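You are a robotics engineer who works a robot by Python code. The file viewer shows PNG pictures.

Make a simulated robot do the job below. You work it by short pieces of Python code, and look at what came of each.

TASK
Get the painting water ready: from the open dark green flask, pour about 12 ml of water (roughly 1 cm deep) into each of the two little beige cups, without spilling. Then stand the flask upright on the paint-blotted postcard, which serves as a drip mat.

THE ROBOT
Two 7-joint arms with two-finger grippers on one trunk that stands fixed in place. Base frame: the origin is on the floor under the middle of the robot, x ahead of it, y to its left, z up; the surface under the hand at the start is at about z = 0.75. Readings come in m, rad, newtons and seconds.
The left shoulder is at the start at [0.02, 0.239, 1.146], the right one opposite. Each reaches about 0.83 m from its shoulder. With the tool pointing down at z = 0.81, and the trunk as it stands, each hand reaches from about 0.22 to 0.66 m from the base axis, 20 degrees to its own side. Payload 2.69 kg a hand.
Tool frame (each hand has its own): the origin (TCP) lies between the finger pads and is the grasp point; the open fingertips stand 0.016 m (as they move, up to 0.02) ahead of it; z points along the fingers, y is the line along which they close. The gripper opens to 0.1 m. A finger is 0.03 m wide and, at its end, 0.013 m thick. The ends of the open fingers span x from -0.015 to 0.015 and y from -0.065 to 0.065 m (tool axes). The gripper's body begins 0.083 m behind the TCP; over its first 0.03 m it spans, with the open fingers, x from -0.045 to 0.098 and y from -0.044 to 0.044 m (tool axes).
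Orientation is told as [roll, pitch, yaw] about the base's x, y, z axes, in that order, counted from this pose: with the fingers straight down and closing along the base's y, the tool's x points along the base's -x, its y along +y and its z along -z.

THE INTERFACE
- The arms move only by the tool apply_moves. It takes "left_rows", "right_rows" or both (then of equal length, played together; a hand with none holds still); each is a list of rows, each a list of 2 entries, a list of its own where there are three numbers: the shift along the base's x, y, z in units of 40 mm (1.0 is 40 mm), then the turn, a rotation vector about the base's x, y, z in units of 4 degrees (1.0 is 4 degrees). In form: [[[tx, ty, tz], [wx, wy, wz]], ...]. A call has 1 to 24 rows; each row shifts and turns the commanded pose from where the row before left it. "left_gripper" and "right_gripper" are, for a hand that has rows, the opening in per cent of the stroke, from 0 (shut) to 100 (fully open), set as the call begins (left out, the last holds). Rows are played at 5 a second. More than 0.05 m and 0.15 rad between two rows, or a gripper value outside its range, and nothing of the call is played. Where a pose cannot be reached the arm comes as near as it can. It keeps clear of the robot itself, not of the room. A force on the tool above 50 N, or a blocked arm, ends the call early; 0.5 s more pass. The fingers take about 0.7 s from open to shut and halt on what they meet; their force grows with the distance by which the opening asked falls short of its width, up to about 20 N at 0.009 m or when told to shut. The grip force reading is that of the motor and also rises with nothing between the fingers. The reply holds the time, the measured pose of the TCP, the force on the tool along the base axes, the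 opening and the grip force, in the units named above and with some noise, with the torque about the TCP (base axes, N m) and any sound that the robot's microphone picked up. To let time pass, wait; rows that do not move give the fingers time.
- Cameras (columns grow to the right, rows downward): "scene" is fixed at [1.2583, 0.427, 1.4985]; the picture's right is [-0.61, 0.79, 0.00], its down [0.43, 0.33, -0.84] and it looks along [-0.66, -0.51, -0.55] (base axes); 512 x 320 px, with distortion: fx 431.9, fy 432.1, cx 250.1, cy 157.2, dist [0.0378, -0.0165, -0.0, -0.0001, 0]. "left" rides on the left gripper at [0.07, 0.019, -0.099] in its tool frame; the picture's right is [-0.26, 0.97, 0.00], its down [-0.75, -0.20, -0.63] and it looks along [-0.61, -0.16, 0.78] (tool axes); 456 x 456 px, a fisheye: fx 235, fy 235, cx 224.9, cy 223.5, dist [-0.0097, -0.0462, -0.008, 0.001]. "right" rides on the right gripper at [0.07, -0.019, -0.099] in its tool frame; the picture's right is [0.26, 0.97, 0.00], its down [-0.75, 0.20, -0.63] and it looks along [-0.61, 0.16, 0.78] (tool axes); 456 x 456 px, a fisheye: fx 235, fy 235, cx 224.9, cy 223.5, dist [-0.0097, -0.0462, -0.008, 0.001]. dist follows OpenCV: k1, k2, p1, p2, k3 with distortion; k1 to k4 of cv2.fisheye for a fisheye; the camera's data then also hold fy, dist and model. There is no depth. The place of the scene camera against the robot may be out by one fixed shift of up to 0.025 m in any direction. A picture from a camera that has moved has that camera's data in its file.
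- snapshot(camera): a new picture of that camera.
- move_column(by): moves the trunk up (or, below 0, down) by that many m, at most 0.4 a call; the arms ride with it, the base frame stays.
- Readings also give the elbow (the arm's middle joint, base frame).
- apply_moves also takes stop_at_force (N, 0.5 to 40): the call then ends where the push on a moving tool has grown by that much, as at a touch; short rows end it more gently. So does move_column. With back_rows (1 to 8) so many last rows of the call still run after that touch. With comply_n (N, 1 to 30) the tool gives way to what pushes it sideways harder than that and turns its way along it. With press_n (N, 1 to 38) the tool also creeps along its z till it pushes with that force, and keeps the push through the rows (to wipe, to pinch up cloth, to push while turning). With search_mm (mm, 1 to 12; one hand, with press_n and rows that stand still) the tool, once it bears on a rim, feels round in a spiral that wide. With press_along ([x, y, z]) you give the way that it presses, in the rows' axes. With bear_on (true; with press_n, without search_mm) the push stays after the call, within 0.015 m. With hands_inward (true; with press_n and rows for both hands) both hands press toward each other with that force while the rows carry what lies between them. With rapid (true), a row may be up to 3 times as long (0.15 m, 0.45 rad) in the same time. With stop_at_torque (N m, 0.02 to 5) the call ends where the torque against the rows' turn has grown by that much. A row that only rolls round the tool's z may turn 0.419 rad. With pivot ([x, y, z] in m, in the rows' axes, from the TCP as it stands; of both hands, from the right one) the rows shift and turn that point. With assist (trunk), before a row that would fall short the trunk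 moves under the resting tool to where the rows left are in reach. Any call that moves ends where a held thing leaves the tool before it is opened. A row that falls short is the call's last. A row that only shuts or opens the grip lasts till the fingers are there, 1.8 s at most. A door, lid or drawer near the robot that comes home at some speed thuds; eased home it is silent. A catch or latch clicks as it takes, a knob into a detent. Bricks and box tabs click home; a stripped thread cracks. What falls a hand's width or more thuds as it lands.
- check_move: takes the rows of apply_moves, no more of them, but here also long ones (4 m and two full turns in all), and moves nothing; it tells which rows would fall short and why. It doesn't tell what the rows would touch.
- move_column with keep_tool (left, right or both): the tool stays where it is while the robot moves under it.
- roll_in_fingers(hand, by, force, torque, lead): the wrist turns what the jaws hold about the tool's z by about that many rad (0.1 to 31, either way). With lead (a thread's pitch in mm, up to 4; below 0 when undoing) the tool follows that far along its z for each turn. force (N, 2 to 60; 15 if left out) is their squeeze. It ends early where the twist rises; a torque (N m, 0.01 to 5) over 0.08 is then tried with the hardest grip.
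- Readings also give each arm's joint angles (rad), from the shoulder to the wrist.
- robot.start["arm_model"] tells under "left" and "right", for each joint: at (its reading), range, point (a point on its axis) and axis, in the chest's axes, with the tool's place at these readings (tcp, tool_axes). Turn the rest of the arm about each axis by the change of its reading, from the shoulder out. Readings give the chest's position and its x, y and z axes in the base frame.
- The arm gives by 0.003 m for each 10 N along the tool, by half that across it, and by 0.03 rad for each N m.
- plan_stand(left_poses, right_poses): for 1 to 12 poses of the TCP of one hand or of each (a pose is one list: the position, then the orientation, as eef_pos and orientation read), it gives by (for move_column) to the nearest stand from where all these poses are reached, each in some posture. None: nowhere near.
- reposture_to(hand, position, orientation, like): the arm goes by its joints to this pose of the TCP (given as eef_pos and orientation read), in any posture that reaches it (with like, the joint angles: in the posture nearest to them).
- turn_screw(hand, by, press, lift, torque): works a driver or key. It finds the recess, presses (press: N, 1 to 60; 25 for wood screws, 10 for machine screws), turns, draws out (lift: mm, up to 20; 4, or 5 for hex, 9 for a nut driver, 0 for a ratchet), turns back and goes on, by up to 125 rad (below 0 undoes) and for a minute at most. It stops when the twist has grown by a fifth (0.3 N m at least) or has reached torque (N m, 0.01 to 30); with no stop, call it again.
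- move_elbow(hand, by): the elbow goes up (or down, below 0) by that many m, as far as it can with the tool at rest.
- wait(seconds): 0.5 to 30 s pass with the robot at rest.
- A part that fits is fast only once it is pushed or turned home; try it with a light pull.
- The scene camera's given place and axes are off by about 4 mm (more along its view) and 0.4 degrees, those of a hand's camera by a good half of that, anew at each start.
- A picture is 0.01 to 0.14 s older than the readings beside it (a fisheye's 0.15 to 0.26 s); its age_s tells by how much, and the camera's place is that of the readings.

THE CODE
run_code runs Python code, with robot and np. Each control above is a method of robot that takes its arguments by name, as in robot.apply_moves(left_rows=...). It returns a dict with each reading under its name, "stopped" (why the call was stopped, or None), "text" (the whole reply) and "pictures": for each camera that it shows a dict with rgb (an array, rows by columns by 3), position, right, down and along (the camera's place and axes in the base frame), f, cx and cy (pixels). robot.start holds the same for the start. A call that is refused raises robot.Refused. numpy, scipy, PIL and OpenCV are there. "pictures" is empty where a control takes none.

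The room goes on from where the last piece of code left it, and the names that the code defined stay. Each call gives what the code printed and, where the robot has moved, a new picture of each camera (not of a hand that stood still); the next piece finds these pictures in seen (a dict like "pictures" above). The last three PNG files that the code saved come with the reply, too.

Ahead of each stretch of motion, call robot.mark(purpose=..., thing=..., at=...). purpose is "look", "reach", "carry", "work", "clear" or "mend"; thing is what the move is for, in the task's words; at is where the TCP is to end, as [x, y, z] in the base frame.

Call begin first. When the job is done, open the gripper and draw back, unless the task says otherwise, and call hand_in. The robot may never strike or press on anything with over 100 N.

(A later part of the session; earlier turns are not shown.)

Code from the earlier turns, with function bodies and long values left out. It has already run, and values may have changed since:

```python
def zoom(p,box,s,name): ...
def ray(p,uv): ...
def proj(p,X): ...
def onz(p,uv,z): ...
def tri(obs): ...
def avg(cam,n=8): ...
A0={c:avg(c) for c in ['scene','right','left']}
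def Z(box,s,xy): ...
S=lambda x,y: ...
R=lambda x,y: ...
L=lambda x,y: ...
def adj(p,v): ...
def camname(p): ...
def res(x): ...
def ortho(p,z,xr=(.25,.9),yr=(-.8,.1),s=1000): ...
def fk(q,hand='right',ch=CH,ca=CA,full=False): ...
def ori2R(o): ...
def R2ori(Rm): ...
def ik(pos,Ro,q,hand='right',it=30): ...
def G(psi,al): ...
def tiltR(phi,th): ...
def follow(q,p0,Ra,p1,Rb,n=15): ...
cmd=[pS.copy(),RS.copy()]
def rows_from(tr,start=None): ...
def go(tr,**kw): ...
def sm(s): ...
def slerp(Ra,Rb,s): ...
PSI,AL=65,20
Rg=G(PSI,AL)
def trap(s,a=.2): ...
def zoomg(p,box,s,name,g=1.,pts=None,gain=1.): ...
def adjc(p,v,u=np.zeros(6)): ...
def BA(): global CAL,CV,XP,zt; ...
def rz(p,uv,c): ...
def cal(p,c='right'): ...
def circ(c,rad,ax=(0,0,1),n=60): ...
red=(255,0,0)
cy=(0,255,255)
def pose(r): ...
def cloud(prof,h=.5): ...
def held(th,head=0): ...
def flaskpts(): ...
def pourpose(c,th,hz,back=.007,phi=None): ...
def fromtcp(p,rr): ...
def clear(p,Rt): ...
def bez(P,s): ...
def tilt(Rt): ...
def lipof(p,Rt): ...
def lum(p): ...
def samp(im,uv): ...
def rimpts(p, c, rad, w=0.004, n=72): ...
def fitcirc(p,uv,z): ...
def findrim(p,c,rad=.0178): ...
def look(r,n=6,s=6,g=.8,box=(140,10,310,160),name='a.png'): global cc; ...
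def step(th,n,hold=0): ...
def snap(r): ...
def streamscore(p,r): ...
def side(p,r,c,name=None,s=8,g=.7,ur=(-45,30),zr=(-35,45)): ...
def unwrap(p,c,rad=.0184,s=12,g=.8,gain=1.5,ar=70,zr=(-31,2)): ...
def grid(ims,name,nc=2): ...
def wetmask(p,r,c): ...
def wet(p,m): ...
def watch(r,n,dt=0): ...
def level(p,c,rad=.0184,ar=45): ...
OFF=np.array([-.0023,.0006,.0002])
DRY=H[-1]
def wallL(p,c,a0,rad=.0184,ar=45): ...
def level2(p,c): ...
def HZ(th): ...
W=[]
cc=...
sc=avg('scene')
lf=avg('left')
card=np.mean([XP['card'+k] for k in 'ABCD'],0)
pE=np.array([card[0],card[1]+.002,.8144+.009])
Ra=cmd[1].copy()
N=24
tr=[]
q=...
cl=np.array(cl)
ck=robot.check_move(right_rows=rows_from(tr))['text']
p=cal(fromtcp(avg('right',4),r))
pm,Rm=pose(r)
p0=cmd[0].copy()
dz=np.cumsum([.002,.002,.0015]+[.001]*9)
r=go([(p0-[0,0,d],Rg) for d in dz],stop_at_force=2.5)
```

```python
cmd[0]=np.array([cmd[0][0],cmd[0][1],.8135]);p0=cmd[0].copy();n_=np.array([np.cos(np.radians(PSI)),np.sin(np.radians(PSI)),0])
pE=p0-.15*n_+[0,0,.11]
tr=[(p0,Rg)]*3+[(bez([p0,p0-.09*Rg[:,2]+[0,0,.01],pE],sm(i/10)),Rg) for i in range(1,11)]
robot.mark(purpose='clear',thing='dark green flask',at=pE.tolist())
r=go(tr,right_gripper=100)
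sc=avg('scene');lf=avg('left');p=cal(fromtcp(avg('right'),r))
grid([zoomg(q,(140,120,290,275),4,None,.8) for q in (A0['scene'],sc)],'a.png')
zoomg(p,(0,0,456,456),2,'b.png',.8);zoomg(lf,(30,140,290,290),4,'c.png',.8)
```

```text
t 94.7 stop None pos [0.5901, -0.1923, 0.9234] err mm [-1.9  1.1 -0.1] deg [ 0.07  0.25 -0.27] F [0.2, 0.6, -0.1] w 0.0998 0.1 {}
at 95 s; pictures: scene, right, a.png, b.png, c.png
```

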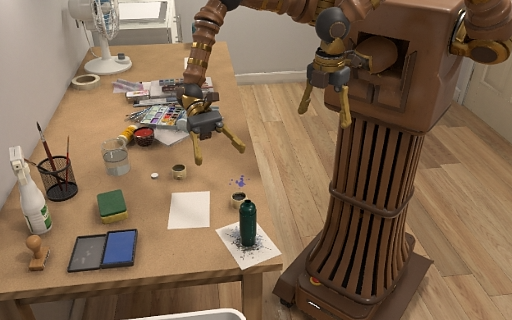

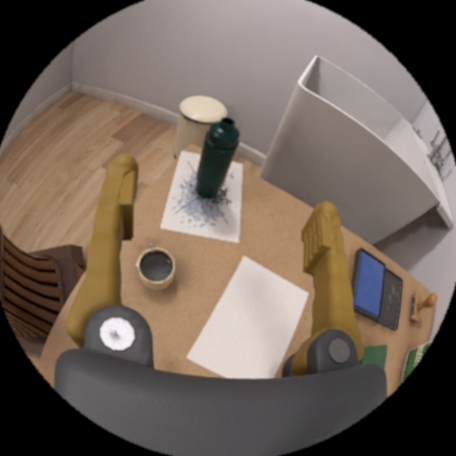

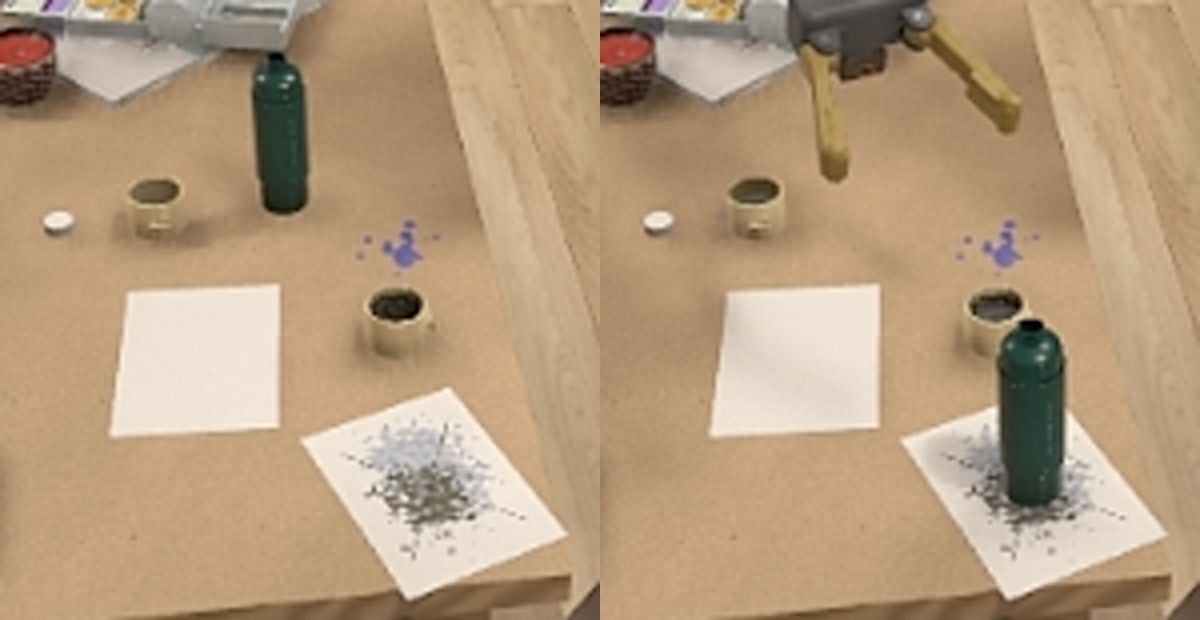

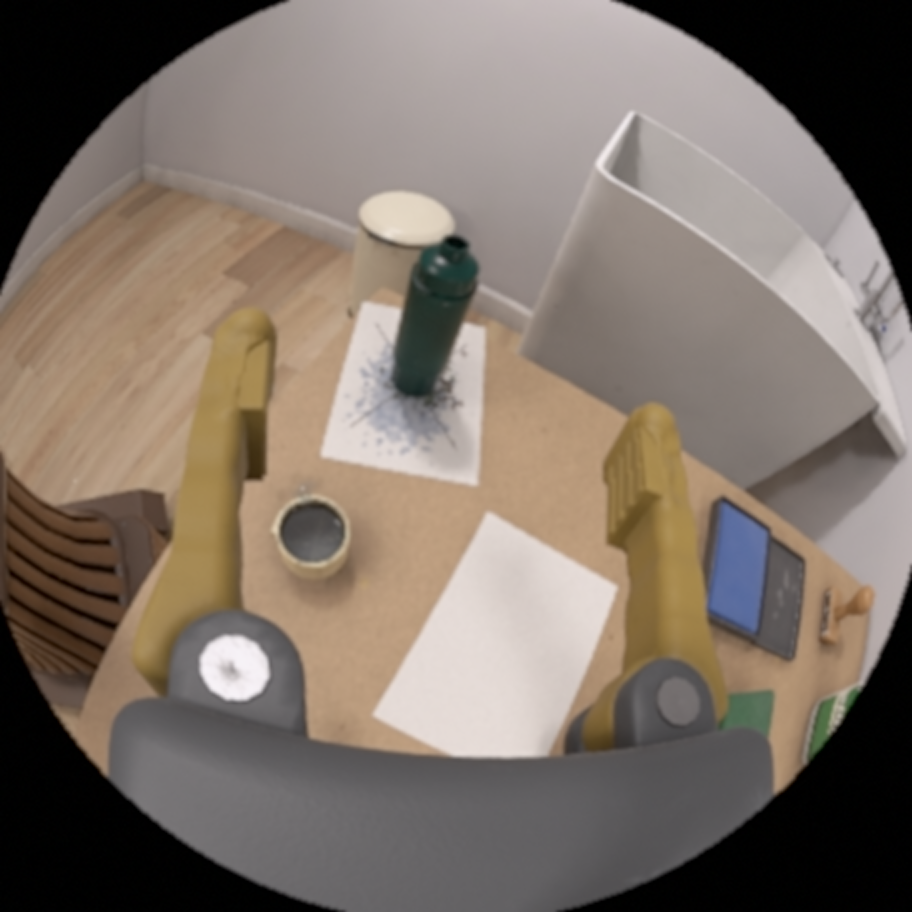

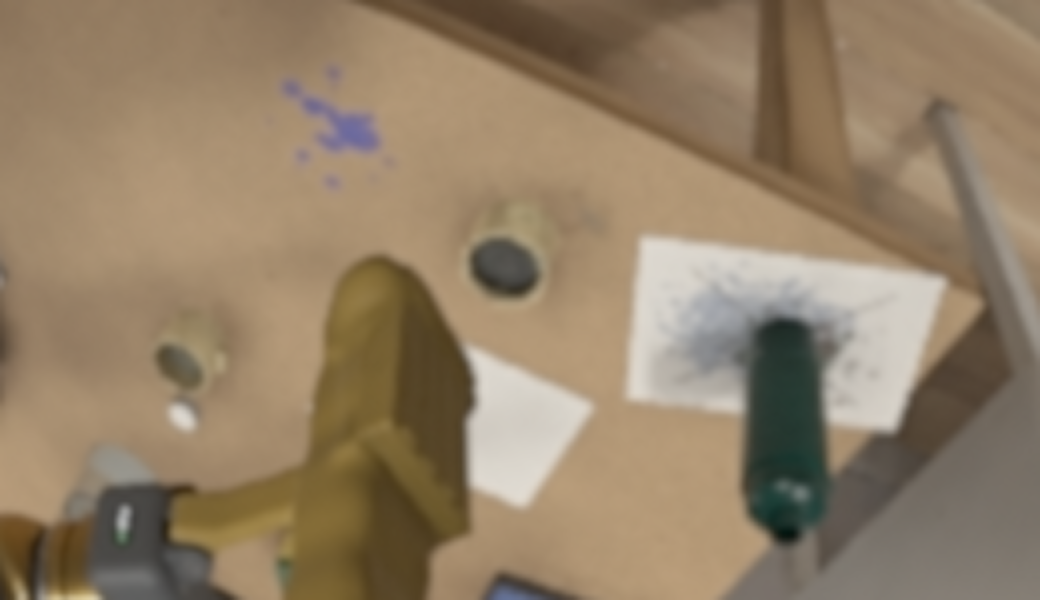

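Request:
hand_in()

```text
Handed in.
```

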